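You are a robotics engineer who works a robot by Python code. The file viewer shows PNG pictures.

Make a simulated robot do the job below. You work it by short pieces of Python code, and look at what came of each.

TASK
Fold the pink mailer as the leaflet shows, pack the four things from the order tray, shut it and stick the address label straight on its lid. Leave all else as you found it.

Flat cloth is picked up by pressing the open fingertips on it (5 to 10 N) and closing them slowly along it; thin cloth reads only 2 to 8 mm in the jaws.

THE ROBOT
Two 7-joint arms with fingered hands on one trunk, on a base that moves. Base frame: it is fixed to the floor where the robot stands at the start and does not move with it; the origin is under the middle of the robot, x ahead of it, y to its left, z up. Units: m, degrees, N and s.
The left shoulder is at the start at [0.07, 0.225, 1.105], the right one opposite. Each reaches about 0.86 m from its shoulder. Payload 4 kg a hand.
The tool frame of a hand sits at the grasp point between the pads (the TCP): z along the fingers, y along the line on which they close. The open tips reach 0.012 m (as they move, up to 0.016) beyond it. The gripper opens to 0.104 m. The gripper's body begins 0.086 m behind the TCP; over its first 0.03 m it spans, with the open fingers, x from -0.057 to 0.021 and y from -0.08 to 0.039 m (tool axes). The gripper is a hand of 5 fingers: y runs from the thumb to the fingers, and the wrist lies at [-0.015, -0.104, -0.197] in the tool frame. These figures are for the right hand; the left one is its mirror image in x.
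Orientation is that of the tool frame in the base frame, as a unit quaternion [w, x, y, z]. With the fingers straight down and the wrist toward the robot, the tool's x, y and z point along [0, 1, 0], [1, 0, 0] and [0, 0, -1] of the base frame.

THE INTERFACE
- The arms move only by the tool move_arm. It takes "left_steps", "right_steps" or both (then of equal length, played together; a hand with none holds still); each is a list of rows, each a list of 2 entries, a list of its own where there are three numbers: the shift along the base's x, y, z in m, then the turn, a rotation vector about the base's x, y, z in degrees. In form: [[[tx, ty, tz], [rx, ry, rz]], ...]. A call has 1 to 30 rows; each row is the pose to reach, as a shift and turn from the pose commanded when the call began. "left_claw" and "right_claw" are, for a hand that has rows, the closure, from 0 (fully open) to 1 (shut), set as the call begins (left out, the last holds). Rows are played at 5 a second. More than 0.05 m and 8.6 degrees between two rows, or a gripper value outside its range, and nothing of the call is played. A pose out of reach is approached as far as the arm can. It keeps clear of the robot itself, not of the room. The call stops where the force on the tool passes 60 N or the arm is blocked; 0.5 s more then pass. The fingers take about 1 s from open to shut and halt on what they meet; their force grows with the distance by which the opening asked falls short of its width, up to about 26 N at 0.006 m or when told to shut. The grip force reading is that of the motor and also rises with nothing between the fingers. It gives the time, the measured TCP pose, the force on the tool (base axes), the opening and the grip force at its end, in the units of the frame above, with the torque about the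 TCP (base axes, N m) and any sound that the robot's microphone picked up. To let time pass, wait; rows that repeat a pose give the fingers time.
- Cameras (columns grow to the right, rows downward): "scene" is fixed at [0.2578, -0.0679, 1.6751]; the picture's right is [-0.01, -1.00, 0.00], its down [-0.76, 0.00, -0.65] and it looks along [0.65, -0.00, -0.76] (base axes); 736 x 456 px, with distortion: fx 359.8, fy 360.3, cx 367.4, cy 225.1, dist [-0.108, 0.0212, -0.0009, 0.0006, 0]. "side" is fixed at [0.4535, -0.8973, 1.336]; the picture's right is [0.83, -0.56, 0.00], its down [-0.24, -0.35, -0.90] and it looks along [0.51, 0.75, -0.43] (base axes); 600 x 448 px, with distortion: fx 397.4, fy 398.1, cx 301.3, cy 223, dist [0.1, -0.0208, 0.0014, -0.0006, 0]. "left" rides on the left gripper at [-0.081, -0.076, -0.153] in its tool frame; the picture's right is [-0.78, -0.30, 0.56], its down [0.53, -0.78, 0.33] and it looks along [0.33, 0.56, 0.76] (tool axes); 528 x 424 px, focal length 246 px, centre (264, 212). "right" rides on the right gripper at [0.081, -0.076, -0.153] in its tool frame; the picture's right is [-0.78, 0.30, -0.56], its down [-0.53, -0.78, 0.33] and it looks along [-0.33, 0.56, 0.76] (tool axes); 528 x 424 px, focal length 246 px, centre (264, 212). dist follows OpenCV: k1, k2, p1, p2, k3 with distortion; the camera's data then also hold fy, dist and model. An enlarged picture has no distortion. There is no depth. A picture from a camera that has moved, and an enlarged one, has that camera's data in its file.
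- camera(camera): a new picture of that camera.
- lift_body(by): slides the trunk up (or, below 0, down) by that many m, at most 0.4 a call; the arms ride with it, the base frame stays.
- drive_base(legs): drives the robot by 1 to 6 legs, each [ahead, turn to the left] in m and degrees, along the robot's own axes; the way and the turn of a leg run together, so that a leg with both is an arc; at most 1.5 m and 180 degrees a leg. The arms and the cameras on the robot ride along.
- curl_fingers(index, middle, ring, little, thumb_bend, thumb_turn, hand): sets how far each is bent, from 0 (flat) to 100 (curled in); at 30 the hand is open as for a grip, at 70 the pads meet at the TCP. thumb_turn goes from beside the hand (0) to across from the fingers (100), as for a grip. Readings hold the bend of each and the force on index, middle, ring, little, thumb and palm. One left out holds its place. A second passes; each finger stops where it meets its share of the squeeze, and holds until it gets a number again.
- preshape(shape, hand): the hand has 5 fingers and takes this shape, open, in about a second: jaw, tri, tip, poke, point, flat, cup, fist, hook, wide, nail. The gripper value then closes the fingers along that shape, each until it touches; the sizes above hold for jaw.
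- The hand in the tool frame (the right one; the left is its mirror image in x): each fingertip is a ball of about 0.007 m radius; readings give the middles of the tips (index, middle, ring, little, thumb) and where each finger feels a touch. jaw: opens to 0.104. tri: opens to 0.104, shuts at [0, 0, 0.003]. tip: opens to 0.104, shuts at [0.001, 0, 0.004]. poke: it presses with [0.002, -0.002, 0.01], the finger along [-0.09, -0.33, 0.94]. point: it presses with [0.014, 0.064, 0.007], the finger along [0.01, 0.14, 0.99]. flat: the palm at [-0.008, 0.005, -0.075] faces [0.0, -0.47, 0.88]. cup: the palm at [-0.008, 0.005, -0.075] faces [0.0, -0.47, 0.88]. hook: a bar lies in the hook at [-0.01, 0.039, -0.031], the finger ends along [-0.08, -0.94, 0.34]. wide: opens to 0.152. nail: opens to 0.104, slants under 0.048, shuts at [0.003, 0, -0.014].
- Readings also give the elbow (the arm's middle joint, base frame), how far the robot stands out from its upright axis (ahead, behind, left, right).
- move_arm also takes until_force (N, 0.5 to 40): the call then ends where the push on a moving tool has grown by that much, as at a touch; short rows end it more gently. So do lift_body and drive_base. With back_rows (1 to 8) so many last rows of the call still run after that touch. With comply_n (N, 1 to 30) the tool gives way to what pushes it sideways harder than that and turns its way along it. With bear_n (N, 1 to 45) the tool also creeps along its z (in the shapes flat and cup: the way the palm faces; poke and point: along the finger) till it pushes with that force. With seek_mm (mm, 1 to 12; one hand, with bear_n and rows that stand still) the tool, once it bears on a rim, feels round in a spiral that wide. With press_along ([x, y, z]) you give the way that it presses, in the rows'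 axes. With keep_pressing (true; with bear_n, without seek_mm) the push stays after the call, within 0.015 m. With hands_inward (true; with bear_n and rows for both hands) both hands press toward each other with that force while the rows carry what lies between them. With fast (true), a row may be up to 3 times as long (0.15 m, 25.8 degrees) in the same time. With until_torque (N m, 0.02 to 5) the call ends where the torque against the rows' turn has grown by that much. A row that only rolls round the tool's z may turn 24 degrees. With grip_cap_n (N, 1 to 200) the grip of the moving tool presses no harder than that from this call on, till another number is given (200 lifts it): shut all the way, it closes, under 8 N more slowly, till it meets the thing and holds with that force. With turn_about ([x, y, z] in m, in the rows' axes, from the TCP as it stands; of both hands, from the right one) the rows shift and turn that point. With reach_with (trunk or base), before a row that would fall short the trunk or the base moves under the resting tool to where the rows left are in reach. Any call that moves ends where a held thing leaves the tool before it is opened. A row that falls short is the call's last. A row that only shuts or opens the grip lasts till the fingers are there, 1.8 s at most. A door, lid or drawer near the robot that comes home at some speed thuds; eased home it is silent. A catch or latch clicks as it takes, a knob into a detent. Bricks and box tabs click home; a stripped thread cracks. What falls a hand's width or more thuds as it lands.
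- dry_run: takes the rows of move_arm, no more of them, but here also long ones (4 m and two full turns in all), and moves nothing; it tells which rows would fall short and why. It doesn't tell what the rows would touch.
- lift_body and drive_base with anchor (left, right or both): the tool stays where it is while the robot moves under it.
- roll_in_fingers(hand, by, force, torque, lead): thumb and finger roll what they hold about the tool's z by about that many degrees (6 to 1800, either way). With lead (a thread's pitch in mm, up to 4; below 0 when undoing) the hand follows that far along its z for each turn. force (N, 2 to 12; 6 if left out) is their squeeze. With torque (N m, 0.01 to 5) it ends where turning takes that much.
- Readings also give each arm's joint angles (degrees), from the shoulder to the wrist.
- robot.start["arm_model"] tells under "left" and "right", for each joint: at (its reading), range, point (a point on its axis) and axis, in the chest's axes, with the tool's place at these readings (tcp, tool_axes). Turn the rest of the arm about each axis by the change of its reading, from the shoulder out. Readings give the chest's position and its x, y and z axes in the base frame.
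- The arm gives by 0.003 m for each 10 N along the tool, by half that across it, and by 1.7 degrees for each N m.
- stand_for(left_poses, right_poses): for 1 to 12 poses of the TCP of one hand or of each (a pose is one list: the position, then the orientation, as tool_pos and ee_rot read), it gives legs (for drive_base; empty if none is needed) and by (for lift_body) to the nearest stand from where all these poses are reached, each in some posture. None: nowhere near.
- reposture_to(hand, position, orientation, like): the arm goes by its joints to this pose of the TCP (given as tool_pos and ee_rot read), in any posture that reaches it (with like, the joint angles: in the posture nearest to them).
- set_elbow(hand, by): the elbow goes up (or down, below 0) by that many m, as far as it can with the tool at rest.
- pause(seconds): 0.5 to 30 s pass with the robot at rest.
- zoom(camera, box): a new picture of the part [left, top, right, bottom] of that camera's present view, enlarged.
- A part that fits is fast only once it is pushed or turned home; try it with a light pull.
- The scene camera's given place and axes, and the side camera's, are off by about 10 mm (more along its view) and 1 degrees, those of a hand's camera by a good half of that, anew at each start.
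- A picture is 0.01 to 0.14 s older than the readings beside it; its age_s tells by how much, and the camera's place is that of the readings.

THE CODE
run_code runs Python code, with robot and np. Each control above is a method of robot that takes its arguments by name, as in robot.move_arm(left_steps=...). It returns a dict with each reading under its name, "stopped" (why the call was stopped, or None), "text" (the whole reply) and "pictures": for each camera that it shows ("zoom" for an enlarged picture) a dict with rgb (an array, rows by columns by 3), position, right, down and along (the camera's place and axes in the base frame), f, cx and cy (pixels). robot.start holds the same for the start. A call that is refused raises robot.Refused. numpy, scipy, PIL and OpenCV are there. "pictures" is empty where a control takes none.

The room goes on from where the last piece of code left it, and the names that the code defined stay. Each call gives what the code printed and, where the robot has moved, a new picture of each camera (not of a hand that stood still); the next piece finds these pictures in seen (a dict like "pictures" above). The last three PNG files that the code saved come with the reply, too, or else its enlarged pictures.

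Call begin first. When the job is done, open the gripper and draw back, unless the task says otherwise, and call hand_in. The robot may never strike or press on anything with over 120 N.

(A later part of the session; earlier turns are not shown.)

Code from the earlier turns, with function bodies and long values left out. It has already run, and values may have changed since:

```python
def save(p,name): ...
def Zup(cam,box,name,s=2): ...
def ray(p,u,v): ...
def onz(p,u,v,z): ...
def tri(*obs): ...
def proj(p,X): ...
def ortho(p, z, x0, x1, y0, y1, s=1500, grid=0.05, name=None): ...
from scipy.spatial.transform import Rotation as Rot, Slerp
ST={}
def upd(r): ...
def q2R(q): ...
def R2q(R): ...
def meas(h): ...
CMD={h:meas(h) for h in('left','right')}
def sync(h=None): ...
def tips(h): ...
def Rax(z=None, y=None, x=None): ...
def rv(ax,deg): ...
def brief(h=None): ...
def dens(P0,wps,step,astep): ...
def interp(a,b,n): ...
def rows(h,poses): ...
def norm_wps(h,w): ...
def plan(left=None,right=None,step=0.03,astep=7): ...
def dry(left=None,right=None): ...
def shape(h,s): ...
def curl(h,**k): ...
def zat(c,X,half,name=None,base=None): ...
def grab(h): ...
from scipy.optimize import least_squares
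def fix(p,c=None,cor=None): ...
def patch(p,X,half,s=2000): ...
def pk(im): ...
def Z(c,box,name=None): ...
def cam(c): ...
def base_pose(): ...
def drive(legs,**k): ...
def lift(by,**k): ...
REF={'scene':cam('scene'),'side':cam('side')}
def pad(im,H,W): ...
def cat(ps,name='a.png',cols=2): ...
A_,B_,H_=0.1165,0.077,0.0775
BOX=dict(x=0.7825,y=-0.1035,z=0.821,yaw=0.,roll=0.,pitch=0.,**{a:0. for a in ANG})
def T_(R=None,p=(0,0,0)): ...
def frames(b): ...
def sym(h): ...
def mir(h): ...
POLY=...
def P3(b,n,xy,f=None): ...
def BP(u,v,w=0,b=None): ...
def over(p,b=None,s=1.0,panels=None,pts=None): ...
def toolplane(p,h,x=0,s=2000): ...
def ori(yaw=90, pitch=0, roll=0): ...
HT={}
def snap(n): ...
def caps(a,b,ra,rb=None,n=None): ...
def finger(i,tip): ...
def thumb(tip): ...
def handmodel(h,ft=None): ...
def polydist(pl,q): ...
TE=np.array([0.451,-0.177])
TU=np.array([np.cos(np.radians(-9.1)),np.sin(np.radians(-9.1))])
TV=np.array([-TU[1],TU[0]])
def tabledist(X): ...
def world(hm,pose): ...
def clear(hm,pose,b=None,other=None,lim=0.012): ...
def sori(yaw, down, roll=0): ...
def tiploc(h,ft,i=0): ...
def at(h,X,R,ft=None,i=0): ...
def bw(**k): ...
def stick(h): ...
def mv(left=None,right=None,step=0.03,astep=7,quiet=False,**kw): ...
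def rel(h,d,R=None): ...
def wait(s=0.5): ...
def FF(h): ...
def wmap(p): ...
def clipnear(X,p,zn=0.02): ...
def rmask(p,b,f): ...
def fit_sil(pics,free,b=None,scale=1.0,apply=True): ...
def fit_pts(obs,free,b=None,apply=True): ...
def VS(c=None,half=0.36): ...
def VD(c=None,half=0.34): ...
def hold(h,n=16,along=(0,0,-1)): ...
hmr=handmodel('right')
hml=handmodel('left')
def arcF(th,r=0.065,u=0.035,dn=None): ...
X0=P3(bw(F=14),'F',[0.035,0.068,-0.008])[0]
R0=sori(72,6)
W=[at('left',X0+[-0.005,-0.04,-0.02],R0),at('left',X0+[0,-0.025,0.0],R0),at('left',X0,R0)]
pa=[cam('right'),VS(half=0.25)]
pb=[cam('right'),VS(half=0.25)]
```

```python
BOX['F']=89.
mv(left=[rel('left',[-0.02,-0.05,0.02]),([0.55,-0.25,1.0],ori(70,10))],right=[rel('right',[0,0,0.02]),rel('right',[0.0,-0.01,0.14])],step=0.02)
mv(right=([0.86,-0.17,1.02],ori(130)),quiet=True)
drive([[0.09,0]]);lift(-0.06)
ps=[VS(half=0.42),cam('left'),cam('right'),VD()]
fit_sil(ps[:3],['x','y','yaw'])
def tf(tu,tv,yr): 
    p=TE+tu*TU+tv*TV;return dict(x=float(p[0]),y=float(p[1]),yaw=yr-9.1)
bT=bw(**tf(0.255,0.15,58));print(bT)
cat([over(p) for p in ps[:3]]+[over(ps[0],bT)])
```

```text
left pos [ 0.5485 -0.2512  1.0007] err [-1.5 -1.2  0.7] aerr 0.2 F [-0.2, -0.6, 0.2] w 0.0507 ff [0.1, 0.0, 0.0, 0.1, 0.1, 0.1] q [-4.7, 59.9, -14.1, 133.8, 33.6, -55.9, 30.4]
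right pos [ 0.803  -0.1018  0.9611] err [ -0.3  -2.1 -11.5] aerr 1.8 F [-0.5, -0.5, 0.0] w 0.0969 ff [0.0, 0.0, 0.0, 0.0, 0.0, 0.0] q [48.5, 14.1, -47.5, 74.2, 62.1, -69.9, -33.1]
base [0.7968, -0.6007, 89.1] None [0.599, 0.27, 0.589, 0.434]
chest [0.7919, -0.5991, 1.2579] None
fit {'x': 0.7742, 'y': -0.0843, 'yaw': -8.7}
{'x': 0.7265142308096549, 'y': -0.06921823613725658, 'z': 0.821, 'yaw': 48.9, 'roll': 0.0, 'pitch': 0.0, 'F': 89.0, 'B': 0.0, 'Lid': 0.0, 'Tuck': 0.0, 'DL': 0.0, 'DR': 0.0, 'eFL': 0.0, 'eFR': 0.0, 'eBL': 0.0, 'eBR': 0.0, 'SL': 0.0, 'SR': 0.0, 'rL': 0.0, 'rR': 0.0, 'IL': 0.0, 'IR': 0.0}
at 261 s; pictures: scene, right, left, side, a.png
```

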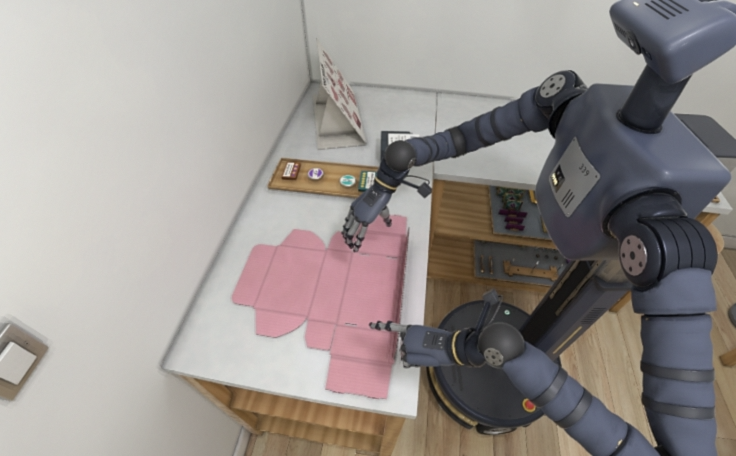

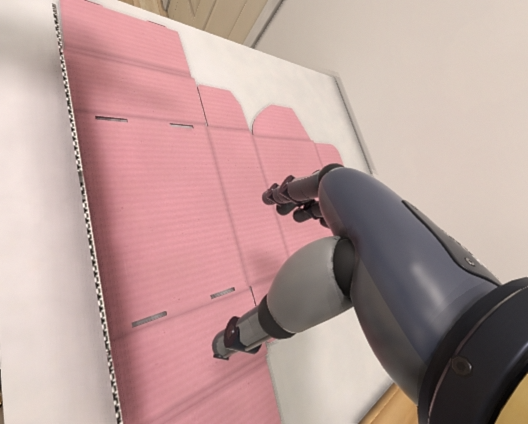

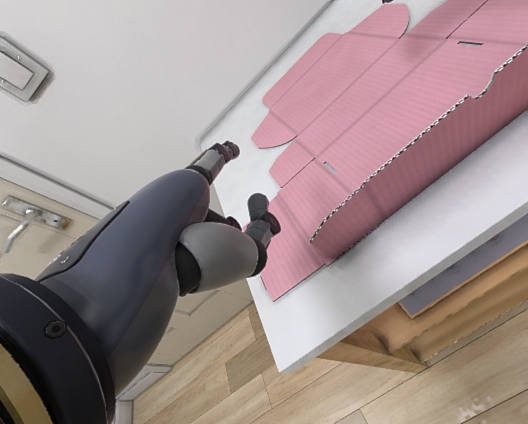

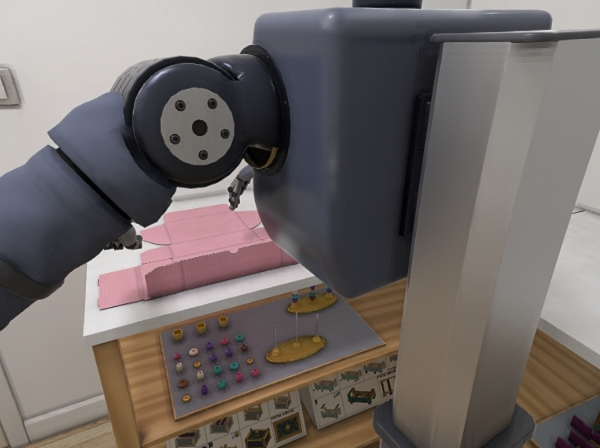

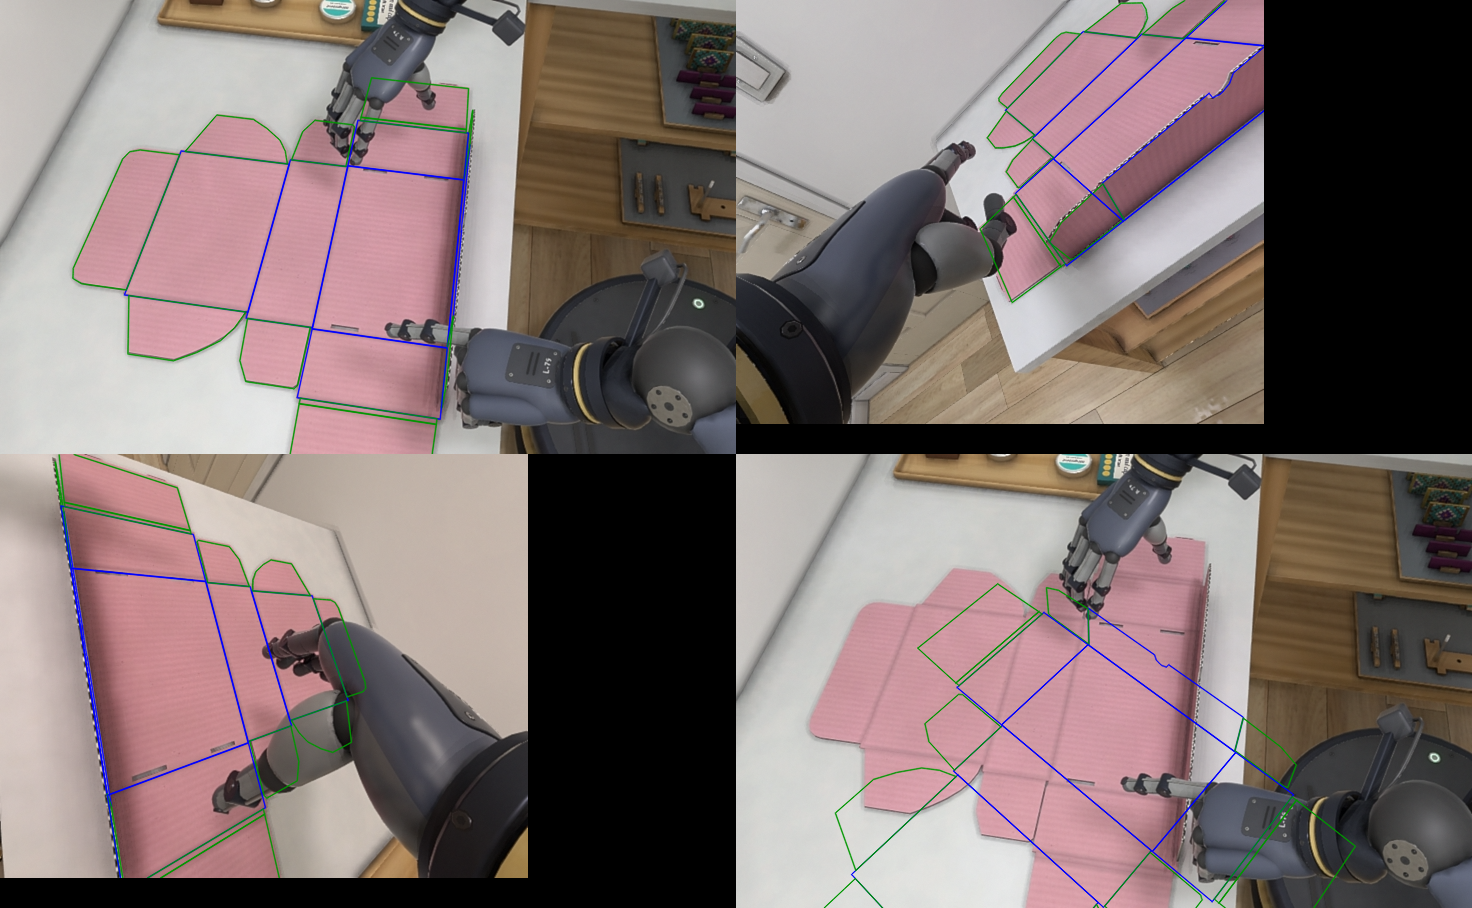

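```python
def claw(h,c,n=5,**k): return mv(**{h:[(None,None)]*n},**{h+'_claw':c},quiet=True,**k)
def carry(h,b1,n=None,dz=0):
    # poses that take the held box from BOX to b1
    p,R=CMD[h];c0=np.array([BOX['x'],BOX['y'],0]);c1=np.array([b1['x'],b1['y'],0]);da=b1['yaw']-BOX['yaw']
    n=n or int(max(abs(da)/4,np.linalg.norm(c1-c0)/0.012,1))+1
    return [(c0+(c1-c0)*t+rv('z',da*t).apply(p-c0)+[0,0,dz],rv('z',da*t)*R) for t in np.arange(1,n+1)/n]
mv(left=([0.42,-0.25,1.03],ori(70,10)),quiet=True)
G=(P3(BOX,'F',[-0.035,0.052])[0],ori(BOX['yaw']+90))
shape('right','jaw');claw('right',0.55)
mv(right=[(G[0]+[0,0,0.07],G[1])]);mv(right=G,step=0.012)
claw('right',1,6,grip_cap_n=8);brief('right')
W=carry('right',bT);print(dry(right=W))
cat([over(cam('right')),over(VS())])
```

```text
right pos [ 0.7964 -0.1662  0.9433] err [-0.6  0.4  0.3] aerr 0.2 F [-0.4, 0.3, 0.1] w 0.0463 ff [0.0, 0.1, 0.1, 0.1, 0.0, 0.0] q [29.5, 6.6, -56.2, 118.5, -5.5, -112.9, 60.8]
right pos [ 0.7957 -0.1653  0.8719] err [-1.3  1.3 -1.1] aerr 0.3 F [1.6, -0.2, 0.5] w 0.0463 ff [0.0, 0.1, 0.0, 0.0, 0.1, 0.0] q [24.0, 10.1, -59.4, 112.1, -8.5, -101.1, 64.8]
right pos [ 0.7954 -0.1655  0.8722] err [-1.6  1.1 -0.8] aerr 0.3 F [0.3, -1.1, -0.3] w 0.0002 ff [4.0, 0.8, 1.8, 0.2, 7.2, 0.0] q [24.0, 10.2, -59.4, 112.2, -8.4, -101.0, 64.7]
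every row is in reach
right fingertips at the last pose, as now bent (base frame): [[0.801, -0.096, 0.869], [0.812, -0.082, 0.87], [0.823, -0.071, 0.872], [0.834, -0.06, 0.885], [0.816, -0.101, 0.87]]
at 275 s; pictures: scene, right, left, side, a.png
```

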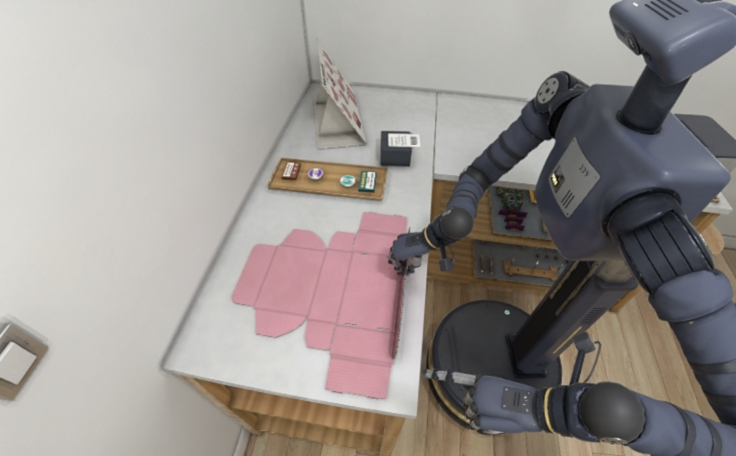

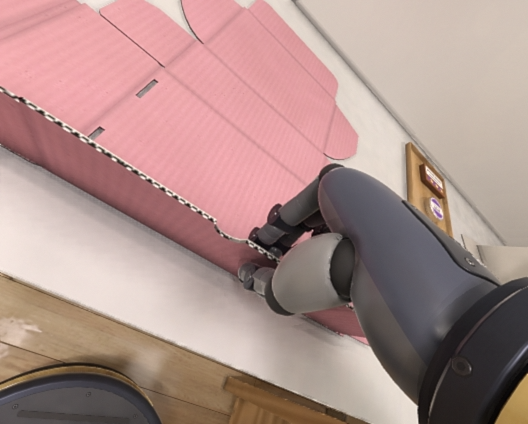

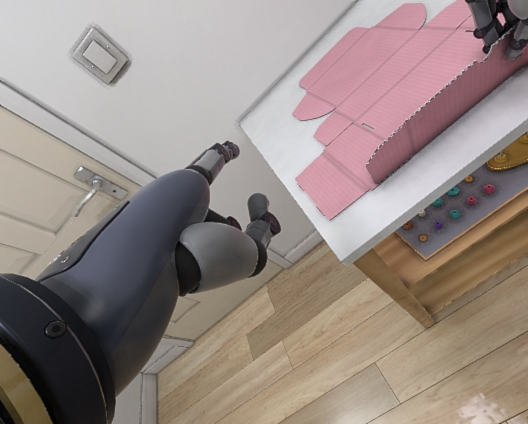

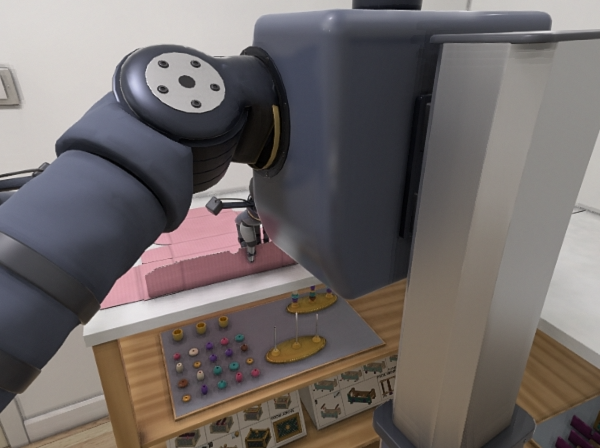

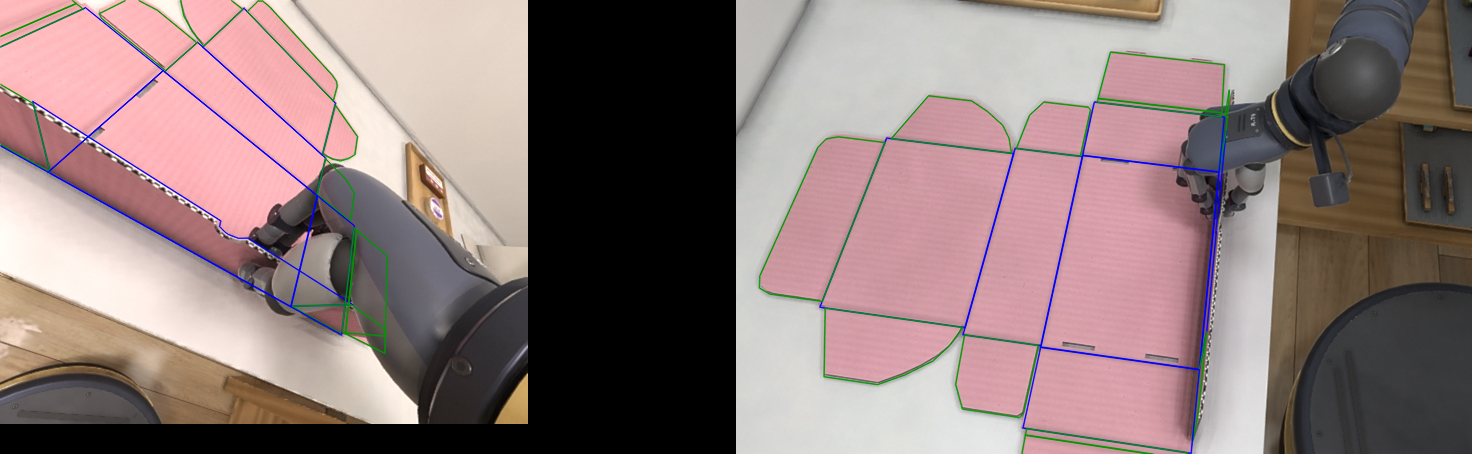

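```python
mv(right=W);BOX.update(bT)
ps=[zat('scene',BP(0,0.08),0.48,base=REF['scene']),cam('left'),cam('right')]
fit_sil(ps[:1],['x','y','yaw'],scale=2);fit_sil(ps,['x','y','yaw'])
cat([over(p) for p in ps])
```

```text
right pos [ 0.8073 -0.0927  0.8716] err [-0.9  1.4 -1.4] aerr 0.3 F [-0.1, -0.4, 1.8] w 0.0011 ff [9.7, 0.0, 0.1, 0.0, 10.3, 0.1] q [40.2, 25.2, -58.6, 99.8, 41.6, -63.6, 9.1]
fit {'x': 0.757, 'y': -0.0332, 'yaw': 14.2}
fit {'x': 0.7563, 'y': -0.0327, 'yaw': 14.2}
at 278 s; pictures: scene, right, side, a.png
```

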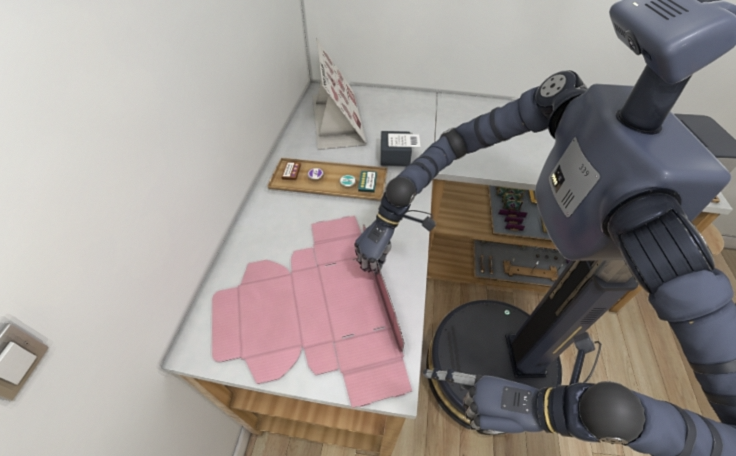

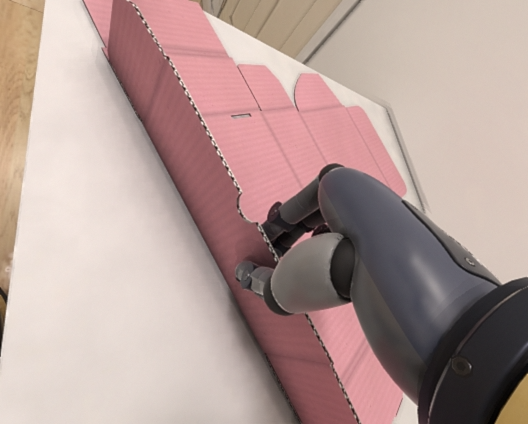

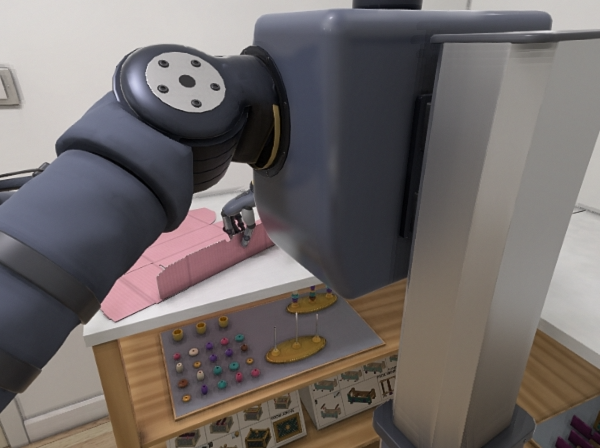

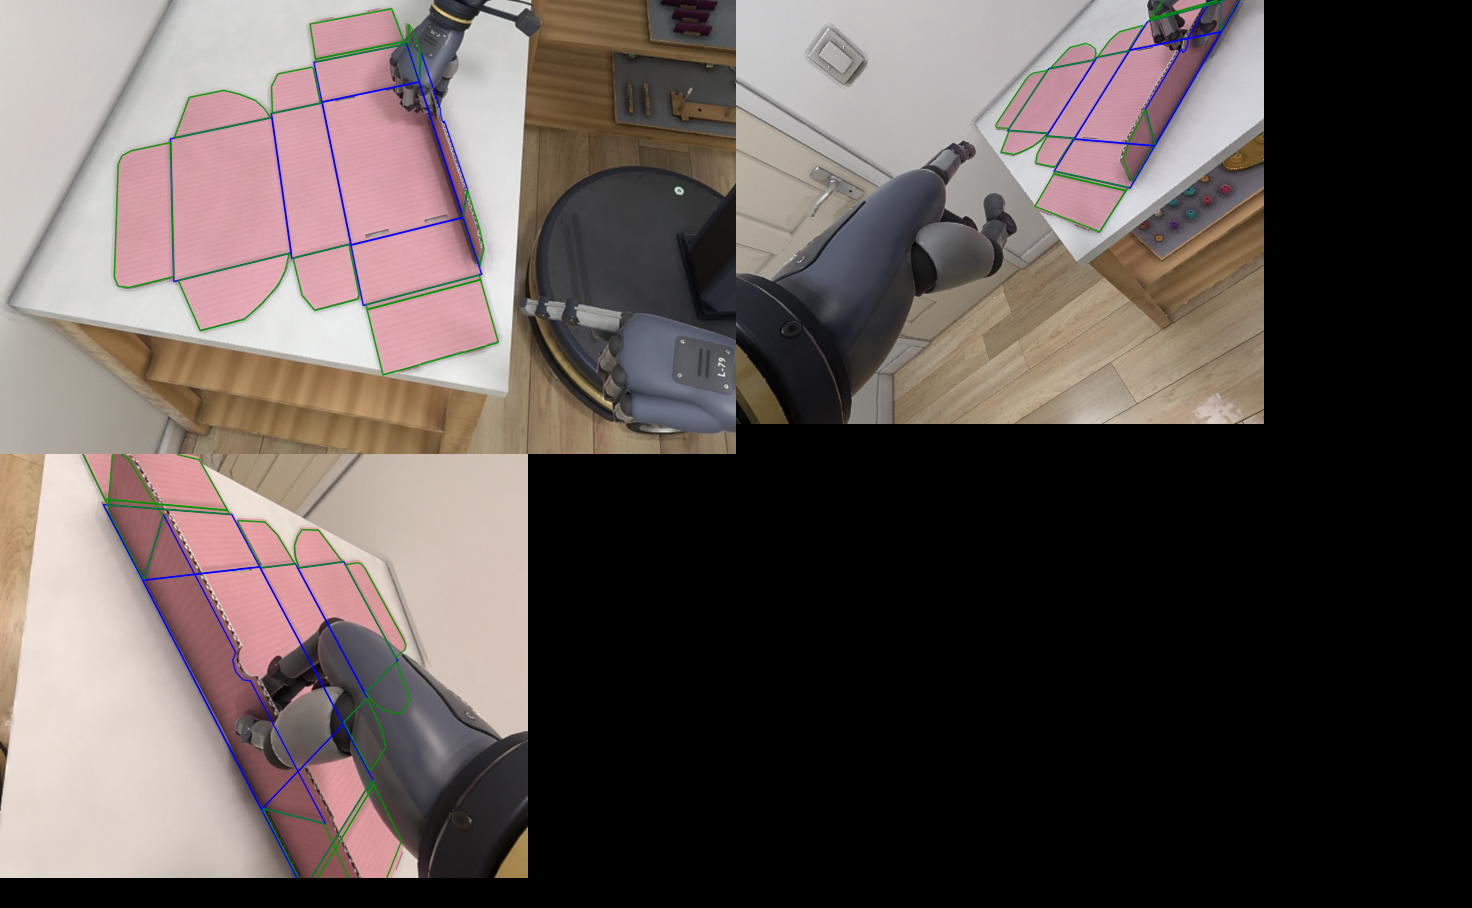

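```python
piv=(tips('right')[0]+tips('right')[4])/2;print(piv)
def about(b,piv,da):
    c=piv+rv('z',da).apply(np.array([b['x'],b['y'],b['z']])-piv);return dict(b,x=float(c[0]),y=float(c[1]),yaw=b['yaw']+da)
hml=handmodel('left');hmr=handmodel('right');Rl=sori(35,62)
def wp(da,off=0.008,h=0.052): return at('left',P3(about(BOX,piv,da),'F',[0.10,h,off])[0],Rl)
W0=[wp(0,0.02,0.13),wp(0,0.02)];W=[wp(a) for a in np.linspace(0,37,9)]
print(about(BOX,piv,35))
for a in(0,18,36): print(clear(hml,wp(a),about(BOX,piv,a),(hmr,meas('right'))))
print(dry(left=W0+W))
mv(left=W0[0]);mv(left=W0[1],step=0.012);mv(left=W,step=0.006)
BOX.update(about(BOX,piv,35))
ps=[zat('scene',BP(0,0.08),0.48,base=REF['scene']),cam('left'),cam('right')]
fit_sil(ps[:1],['x','y','yaw'],scale=2);fit_sil(ps,['x','y','yaw'])
cat([over(p) for p in ps])
```

```text
[ 0.8065 -0.0983  0.8671]
{'x': 0.7277284663296942, 'y': -0.07337578559204604, 'z': 0.821, 'yaw': 49.2125, 'roll': 0.0, 'pitch': 0.0, 'F': 89.0, 'B': 0.0, 'Lid': 0.0, 'Tuck': 0.0, 'DL': 0.0, 'DR': 0.0, 'eFL': 0.0, 'eFR': 0.0, 'eBL': 0.0, 'eBR': 0.0, 'SL': 0.0, 'SR': 0.0, 'rL': 0.0, 'rR': 0.0, 'IL': 0.0, 'IR': 0.0}
{'F': 'index -2', 'eFL': 'index 3'}
{'F': 'index -0', 'eFL': 'thumb -4'}
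{'F': 'index 0', 'eFL': 'index 5'}
every row is in reach
left fingertips at the last pose, as now bent (base frame): [[0.719, -0.198, 0.872], [0.638, -0.23, 0.94], [0.628, -0.218, 0.946], [0.622, -0.207, 0.949], [0.672, -0.239, 0.895]]
left pos [ 0.5861 -0.1635  0.9622] err [-0.2 -0.6 -0. ] aerr 0.3 F [-0.2, 0.5, 0.4] w 0.0511 ff [0.1, 0.0, 0.0, 0.0, 0.0, 0.0] q [-60.0, 134.8, 37.3, 117.5, 93.7, -38.8, 8.4]
left pos [ 0.5848 -0.1612  0.8839] err [-1.2  0.3 -0.3] aerr 0.2 F [-0.4, 0.6, -0.5] w 0.0511 ff [0.0, 0.0, 0.0, 0.1, 0.2, 0.1] q [-66.5, 145.1, 27.0, 112.1, 85.5, -23.0, 17.2]
   >> left hand out of reach, approached as far as the arm can: row 15 (row 15: joint 1, 2 at its end (1 is at the shoulder); short by 0.006 m and 0.0 degrees)
left pos [ 0.6157 -0.2302  0.8842] err [-15.5  15.8   0.2] aerr 0.4 F [-0.5, 0.0, 0.2] w 0.0503 ff [0.5, 0.0, 0.0, 0.1, 0.1, 0.0] q [-66.6, 146.5, 26.8, 125.5, 56.7, -27.0, 49.9]
fit {'x': 0.7332, 'y': -0.0609, 'yaw': 42.0}
fit {'x': 0.7322, 'y': -0.0604, 'yaw': 42.0}
at 286 s; pictures: scene, left, side, a.png
```

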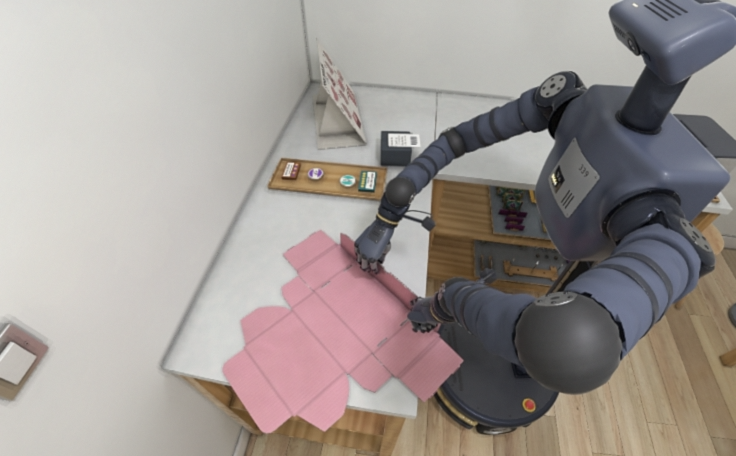

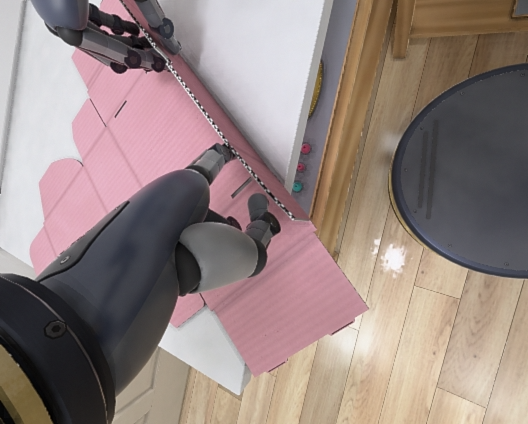

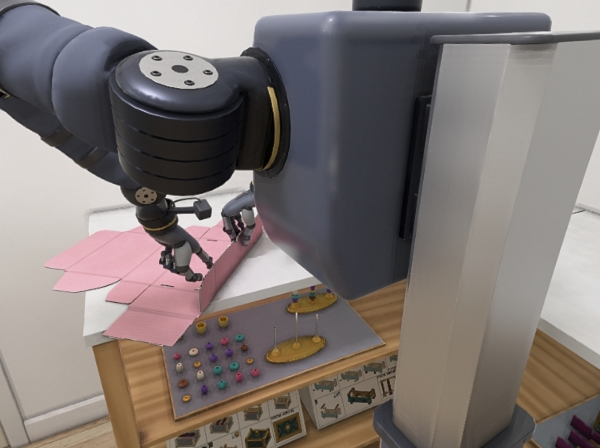

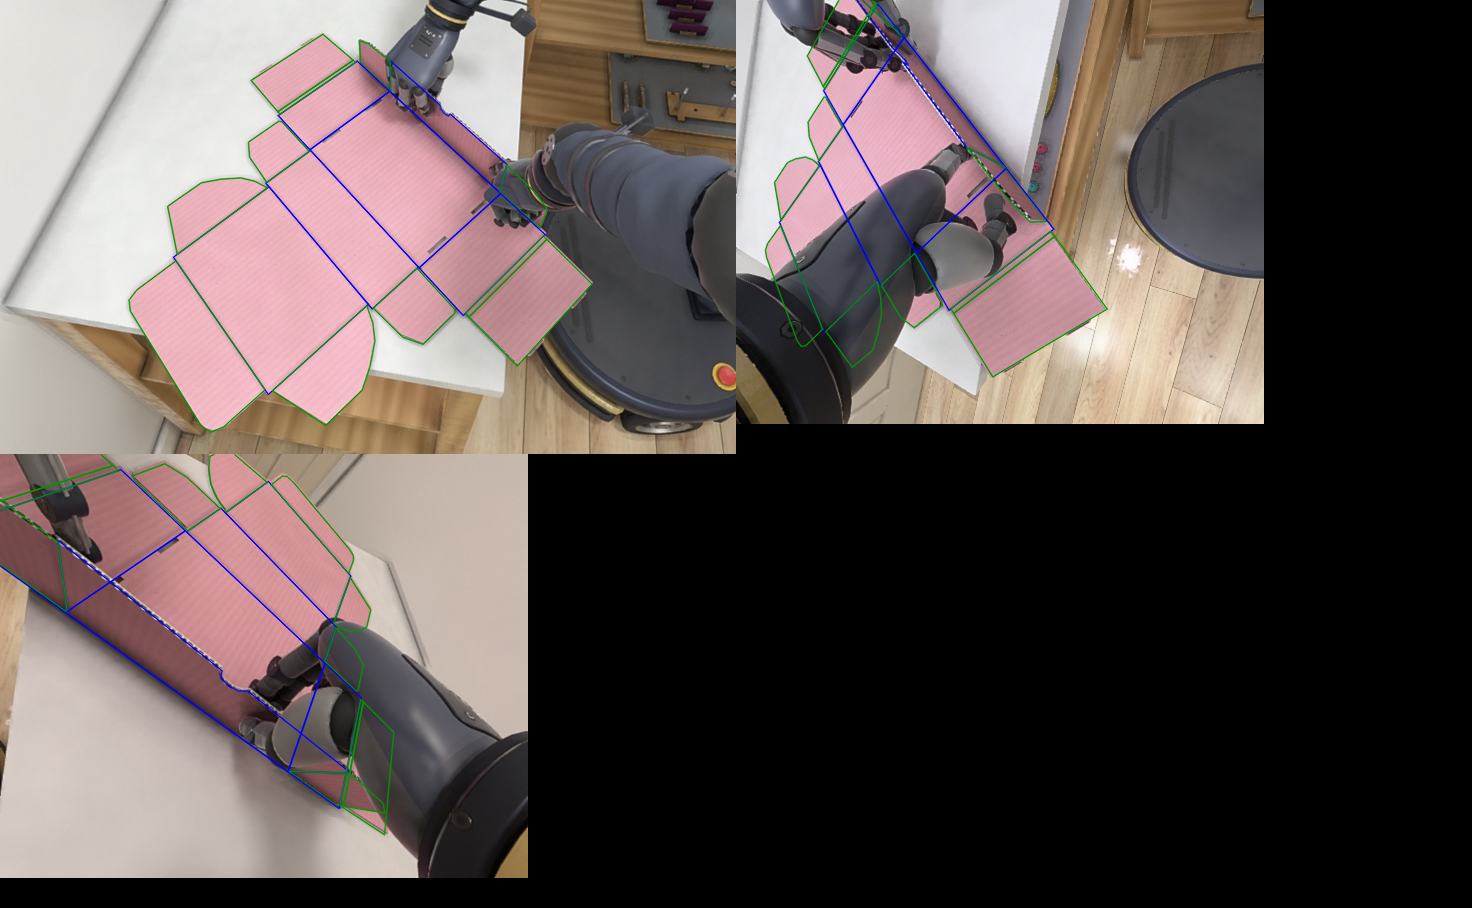

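```python
AM=robot.start['arm_model']
def fk(h,q):
    m=AM[h];R=Rot.identity();t=np.zeros(3);pts=[]
    for i in range(7):
        p=np.array(m['point'][i]);a=np.array(m['axis'][i]);a=a/np.linalg.norm(a);r=Rot.from_rotvec(a*np.radians(q[i]-m['at'][i]))
        pts.append(R.apply(p)+t);t=t+R.apply(p-r.apply(p));R=R*r
    return R.apply(m['tcp'])+t,R*Rot.from_matrix(np.array(m['tool_axes']).T),np.array(pts)
def chest(): return np.array(ST['chest position']),Rot.from_matrix(np.array(ST['chest axes']).T)
def fkw(h,q,C=None):
    c,Rc=C or chest();p,R,pts=fk(h,q);return c+Rc.apply(p),Rc*R,c+Rc.apply(pts)
for h in('left','right'):
    p,R,pts=fkw(h,ST[h+'_joint angles']);print(p-meas(h)[0],np.degrees((R*meas(h)[1].inv()).magnitude()),pts[3],ST[h+'_elbow'])
QN=np.array([25,35,-25,90,10,-40,20.])
def ik(h,pose,q0=None,C=None,qn=None,w=1.):
    lo,hi=np.array(AM[h]['range']).T;qn=QN if qn is None else np.array(qn)
    q0=np.clip(np.array(qn if q0 is None else q0,float),lo+1,hi-1)
    def res(q):
        p,R,_=fkw(h,q,C);m=np.minimum(q-lo,hi-q)
        return np.r_[(p-pose[0])*1000,np.degrees((R*pose[1].inv()).as_rotvec())*3,w*0.004*(q-qn)*np.array([1,1.5,1,0.3,0.6,0.5,0.3]),0.03*np.maximum(0,20-m)]
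    s=least_squares(res,q0,bounds=(lo,hi),max_nfev=40);q=s.x
    return q,np.linalg.norm(s.fun[:6]),np.minimum(q-lo,hi-q).min()
def ikpath(h,W,C=None,q0=None,**k):
    q=q0;out=[]
    for w in W:
        q,e,m=ik(h,w,q,C,**k);out.append(q);print(h,np.round(q),'err %.1f margin %.0f elbow'%(e,m),np.round(fkw(h,q,C)[2][3],2))
    return out
yw=BOX['yaw']
def dustpt(th,lid=0,dl=0,off=-0.008): return P3(bw(B=th,Lid=lid,DL=dl),'DL',[0.10,0.042,off])[0]
Rl=sori(yw+8,15)
WB=[at('left',dustpt(th,min(th,12),min(th,12)),Rl) for th in(-6,0,30,60,90,122)]
RH=(BP(0.045,-0.012,0.0115),ori(yw+135))
hmC=handmodel('right',HT['jawshut'])
for th,w in zip((0,0,30,60,90,122),WB):
    b=bw(B=th,Lid=min(th,12),DL=min(th,12));print(th,clear(hml,w,b,(hmC,RH)),clear(hmC,RH,b))
for dz in(0,-0.1):
    C=(chest()[0]+[0,0,dz],chest()[1]);ikpath('left',WB,C);ikpath('right',[RH],C)
```

```text
[ 0.0008  0.0003 -0.0013] 0.1296474867909768 [ 0.3969 -0.2589  1.349 ] [0.3966, -0.2591, 1.3505]
[ 0.0007 -0.0005  0.    ] 0.08299954317297259 [ 1.1483 -0.3281  1.03  ] [1.1468, -0.328, 1.034]
0 {'DL': 'index 11'} {'base': 'index -1', 'table': 'index 1'}
0 {'DL': 'index -8'} {'base': 'index -1', 'table': 'index 1'}
30 {'DL': 'index -9'} {'base': 'index -1', 'table': 'index 1'}
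60 {'DL': 'index -3'} {'base': 'index -1', 'table': 'index 1'}
90 {'DL': 'index 2'} {'base': 'index -1', 'table': 'index 1'}
122 {'DL': 'index 2'} {'base': 'index -1', 'B': 'little -9', 'Lid': 'cuff -39', 'Tuck': 'cuff -26', 'DR': 'cuff -34', 'table': 'index 1'}
left [ 42.  45. -89.  32.  15.  48.  51.] err 0.0 margin 30 elbow [ 0.35 -0.36  1.07]
left [ 37.  51. -71.  44.  -4.  43.  60.] err 0.0 margin 42 elbow [ 0.33 -0.38  1.08]
left [ 28.  70. -56.  80. -21.  27.  82.] err 0.0 margin 64 elbow [ 0.26 -0.45  1.14]
left [ 14.  81. -44. 104. -25.  14.  90.] err 0.0 margin 40 elbow [ 0.24 -0.49  1.19]
left [  2.  88. -42. 123.  87.   4. -22.] err 0.0 margin 21 elbow [ 0.24 -0.5   1.23]
left [ -2.  83. -51. 132. 128.  17. -74.] err 0.0 margin 12 elbow [ 0.24 -0.51  1.2 ]
right [ 48.   9. -54.  62.  71. -67. -55.] err 0.0 margin 32 elbow [ 1.06 -0.28  1.04]
left [ 15.  48. -17.  63. 118. -46. -85.] err 0.0 margin 46 elbow [ 0.33 -0.44  0.94]
left [ 14.  47.  -9.  68. 109. -51. -77.] err 0.0 margin 55 elbow [ 0.33 -0.45  0.94]
left [  5.  53.   4.  92.  99. -52. -52.] err 0.0 margin 52 elbow [ 0.3  -0.49  0.96]
left [ -1.  42.  21. 113.  83. -67. -36.] err 0.0 margin 31 elbow [ 0.34 -0.51  0.91]
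left [-10.  34.  26. 132.  76. -71. -26.] err 0.0 margin 12 elbow [ 0.37 -0.55  0.89]
left [-25.  24.  23. 144.  67. -65. -29.] err 2.8 margin 0 elbow [ 0.42 -0.63  0.88]
right [ 55.  13. -54.  74.  74. -74. -44.] err 0.0 margin 36 elbow [ 1.08 -0.26  0.98]
at 286 s; pictures: none, as the robot has not moved
```

```python
def mind(hm,pose,b,skip=(),tipfree=0.0):
    X=world(hm,pose);r=hm[0][:,3];f=frames(b);best=(9,'')
    for n,pl in POLY.items():
        if n in skip or n[0]=='r':continue
        T=f[n];d=polydist(pl,(X-T[:3,3])@T[:3,:3])-r-0.001;i=d.argmin()
        if d[i]<best[0]:best=(d[i],n+':'+hm[1][i])
    return best
bo=bw(B=124,Lid=12,DL=12);out=[]
for sh in('stick','point'):
  hm=handmodel('right',HT[sh]);notidx=(hm[0][hm[1]!='index'],hm[1][hm[1]!='index'])
  for u in(0.06,0.09):
    for v in(-0.045,-0.03,-0.015):
      for ya in(150,165,180):
        for dn in(20,35,45,55):
          for ro in(-40,0,40):
            R=sori(yw+ya,dn,ro);w=at('right',BP(u,v,0.009),R,HT[sh])
            d=mind(hm,w,bo,skip=('base',));t=(tabledist(world(notidx,w))-notidx[0][:,3]).min()-0.002
            out.append((round(min(d[0],t),4),sh,u,v,ya,dn,ro,d[1],round(t,3)))
out.sort(reverse=True)
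for o in out[:14]:print(o)
for o in [o for o in out if o[2]==0.06][:6]:print(o)
```

```text
(np.float64(0.0059), 'point', 0.09, -0.03, 165, 20, 0, 'DR:palm', np.float64(0.01))
(np.float64(0.0057), 'point', 0.09, -0.03, 165, 35, 40, 'eFR:thumb', np.float64(0.01))
(np.float64(0.0039), 'point', 0.09, -0.015, 165, 20, 0, 'DR:ring', np.float64(0.01))
(np.float64(0.0028), 'stick', 0.09, -0.015, 180, 45, 40, 'eBR:palm', np.float64(0.007))
(np.float64(0.0026), 'stick', 0.09, -0.03, 180, 45, 40, 'eFR:thumb', np.float64(0.007))
(np.float64(0.0026), 'stick', 0.09, -0.03, 165, 45, 0, 'DR:palm', np.float64(0.009))
(np.float64(0.0013), 'stick', 0.09, -0.015, 165, 45, 0, 'DR:palm', np.float64(0.009))
(np.float64(0.0008), 'point', 0.09, -0.045, 180, 35, 40, 'eBR:palm', np.float64(0.01))
(np.float64(0.0005), 'point', 0.09, -0.015, 150, 35, 40, 'eFR:thumb', np.float64(0.01))
(np.float64(0.0005), 'point', 0.06, -0.015, 150, 35, 40, 'eFR:thumb', np.float64(0.01))
(np.float64(-0.0009), 'stick', 0.06, -0.03, 180, 45, 40, 'DR:cuff', np.float64(0.007))
(np.float64(-0.0012), 'point', 0.09, -0.03, 180, 20, 0, 'DR:ring', np.float64(0.01))
(np.float64(-0.0017), 'point', 0.09, -0.045, 180, 20, 0, 'DR:palm', np.float64(0.01))
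(np.float64(-0.0022), 'stick', 0.09, -0.015, 165, 35, 0, 'SR:thumb', np.float64(-0.002))
(np.float64(0.0005), 'point', 0.06, -0.015, 150, 35, 40, 'eFR:thumb', np.float64(0.01))
(np.float64(-0.0009), 'stick', 0.06, -0.03, 180, 45, 40, 'DR:cuff', np.float64(0.007))
(np.float64(-0.0022), 'stick', 0.06, -0.015, 165, 35, 0, 'SR:thumb', np.float64(-0.002))
(np.float64(-0.0022), 'stick', 0.06, -0.03, 165, 35, 0, 'SR:thumb', np.float64(-0.002))
(np.float64(-0.0022), 'stick', 0.06, -0.045, 180, 35, 0, 'SR:thumb', np.float64(-0.002))
(np.float64(-0.0024), 'point', 0.06, -0.03, 165, 35, 40, 'DR:cuff', np.float64(0.01))
at 286 s; pictures: none, as the robot has not moved
```

```python
sync('left')
mv(left=[rel('left',[-0.012,0.012,0.0]),rel('left',[-0.04,0.02,0.09])],step=0.015)
claw('right',0.6);mv(right=rel('right',[0,0,0.07]),step=0.015)
def repo(h,pose,like):
    r=upd(robot.reposture_to(hand=h,position=[float(x) for x in pose[0]],orientation=R2q(pose[1]),like=[float(x) for x in like]));CMD[h]=pose
    if r['stopped']: print('STOPPED',r['stopped']);sync(h)
    brief(h);print('elbow',ST[h+'_elbow']);return r
Rl=sori(yw+8,15)
WB=[at('left',dustpt(th,min(th,12),min(th,12)),Rl) for th in(-6,0,30,60,90,105)]
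C=(chest()[0]+[0,0,-0.05],chest()[1])
qn=[10,50,0,70,110,-50,-70]
pre=(WB[0][0]+[-0.03,-0.05,0.2],Rl)
qs=ikpath('left',[pre]+WB,C,qn=qn)
print(pre)
```

```text
left pos [ 0.5745 -0.2096  0.9745] err [-1.2  0.6  0.3] aerr 0.2 F [0.1, -1.1, -0.8] w 0.0508 ff [0.0, 0.0, 0.0, 0.1, 0.0, 0.0] q [-47.9, 135.7, 24.6, 127.5, 91.7, -32.2, 13.5]
right pos [ 0.8068 -0.0919  0.9439] err [-1.4  2.2  0.9] aerr 0.2 F [0.2, 0.2, -0.1] w 0.0398 ff [0.0, 0.0, 0.0, 0.0, 0.1, 0.0] q [46.7, 25.9, -56.2, 105.9, 46.7, -72.5, 12.5]
left [ -2.  57.  11.  89. 108. -55. -60.] err 0.0 margin 55 elbow [ 0.29 -0.51  1.03]
left [ 17.  38. -10.  51. 112. -53. -93.] err 0.0 margin 49 elbow [ 0.37 -0.43  0.96]
left [ 16.  41.  -9.  58. 110. -52. -87.] err 0.0 margin 54 elbow [ 0.35 -0.44  0.97]
left [  4.  52.  -1.  87. 103. -48. -61.] err 0.0 margin 57 elbow [ 0.31 -0.49  1.  ]
left [-10.  52.  11. 109.  92. -48. -42.] err 0.0 margin 35 elbow [ 0.3  -0.54  1.  ]
left [-22.  46.  19. 128.  79. -49. -30.] err 0.0 margin 16 elbow [ 0.33 -0.59  0.99]
left [-29.  43.  18. 135.  72. -46. -27.] err 0.0 margin 9 elbow [ 0.34 -0.62  0.99]
(array([ 0.3674, -0.0748,  0.9159]), Rotation.from_matrix(array([[-0.7663,  0.5779,  0.2806],
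                            [ 0.6425,  0.6894,  0.3347],
                            [ 0.    ,  0.4368, -0.8996]])))
at 292 s; pictures: scene, right, left, side
```

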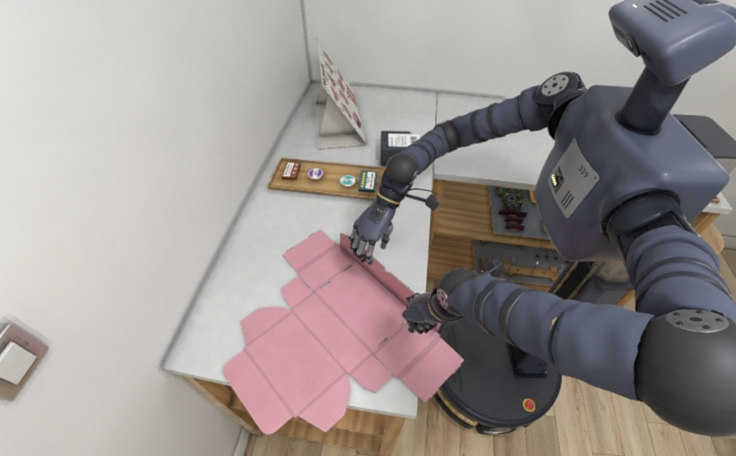

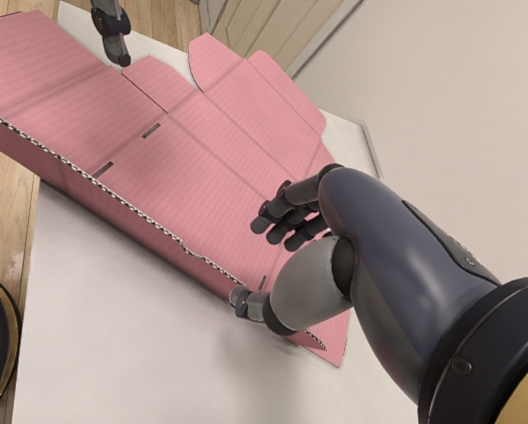

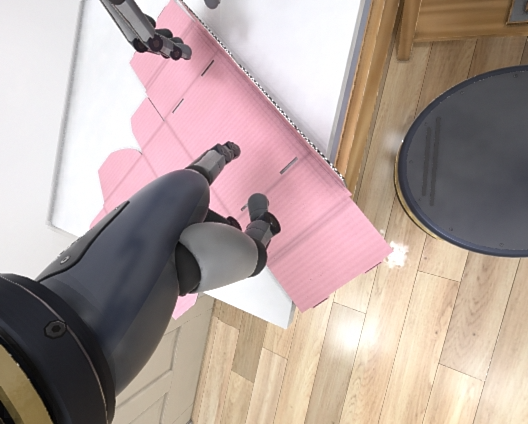

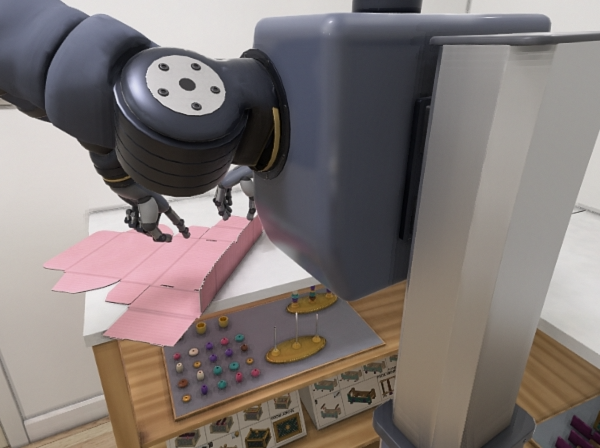

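```python
mv(right=rel('right',[0,0,0.08]),quiet=True)
repo('left',(pre[0]+[0,0,0.08],Rl),qs[0])
lift(-0.05)
ps=[zat('scene',BP(0,0.08),0.48,base=REF['scene']),cam('left'),cam('right')]
fit_sil(ps,['x','y','yaw'])
yw=BOX['yaw']
shape('right','jaw');claw('right',0.45);hmr=handmodel('right')
RH=(BP(0.02,-0.012,0.0115),ori(yw+135))
print(clear(hmr,RH,bw(B=100,Lid=12)));ikpath('right',[RH])
mv(right=[(RH[0]+[0,0,0.12],RH[1])],quiet=True);mv(right=(RH[0]+[0,0,0.004],None),step=0.015)
hold('right',16)
cat([over(p) for p in ps])
```

```text
left pos [ 0.3666 -0.075   0.9947] err [-0.8 -0.2 -1.2] aerr 0.2 F [0.2, -0.2, -0.5] w 0.0508 ff [0.1, 0.0, 0.1, 0.1, 0.0, 0.1] q [-2.0, 58.2, 13.0, 91.1, 106.5, -57.0, -56.0]
elbow [0.2854, -0.5085, 1.0852]
chest [0.7901, -0.5987, 1.2065] None
fit {'x': 0.7317, 'y': -0.0614, 'yaw': 42.5}
{'base': 'index -1', 'Lid': 'palm 6', 'table': 'index 1'}
right [ 51.  12. -58.  72.  73. -68. -45.] err 0.0 margin 35 elbow [ 1.07 -0.27  1.01]
right pos [ 0.7555 -0.0568  0.8377] err [ 0.9 -0.1  1.2] aerr 0.5 F [-0.2, -0.3, -0.6] w 0.0568 ff [0.0, 0.0, 0.1, 0.1, 0.0, 0.0] q [51.5, 12.1, -57.6, 72.5, 73.2, -69.0, -45.1]
right pos [ 0.755  -0.0564  0.8357] err [0. 0. 0.] aerr 0.0 F [1.6, -1.6, 15.9] w 0.0578 ff [0.0, 4.7, 0.0, 0.1, 11.3, 0.0] q [51.4, 11.8, -57.8, 71.9, 72.6, -68.4, -45.6]
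at 306 s; pictures: scene, right, left, side, a.png
```

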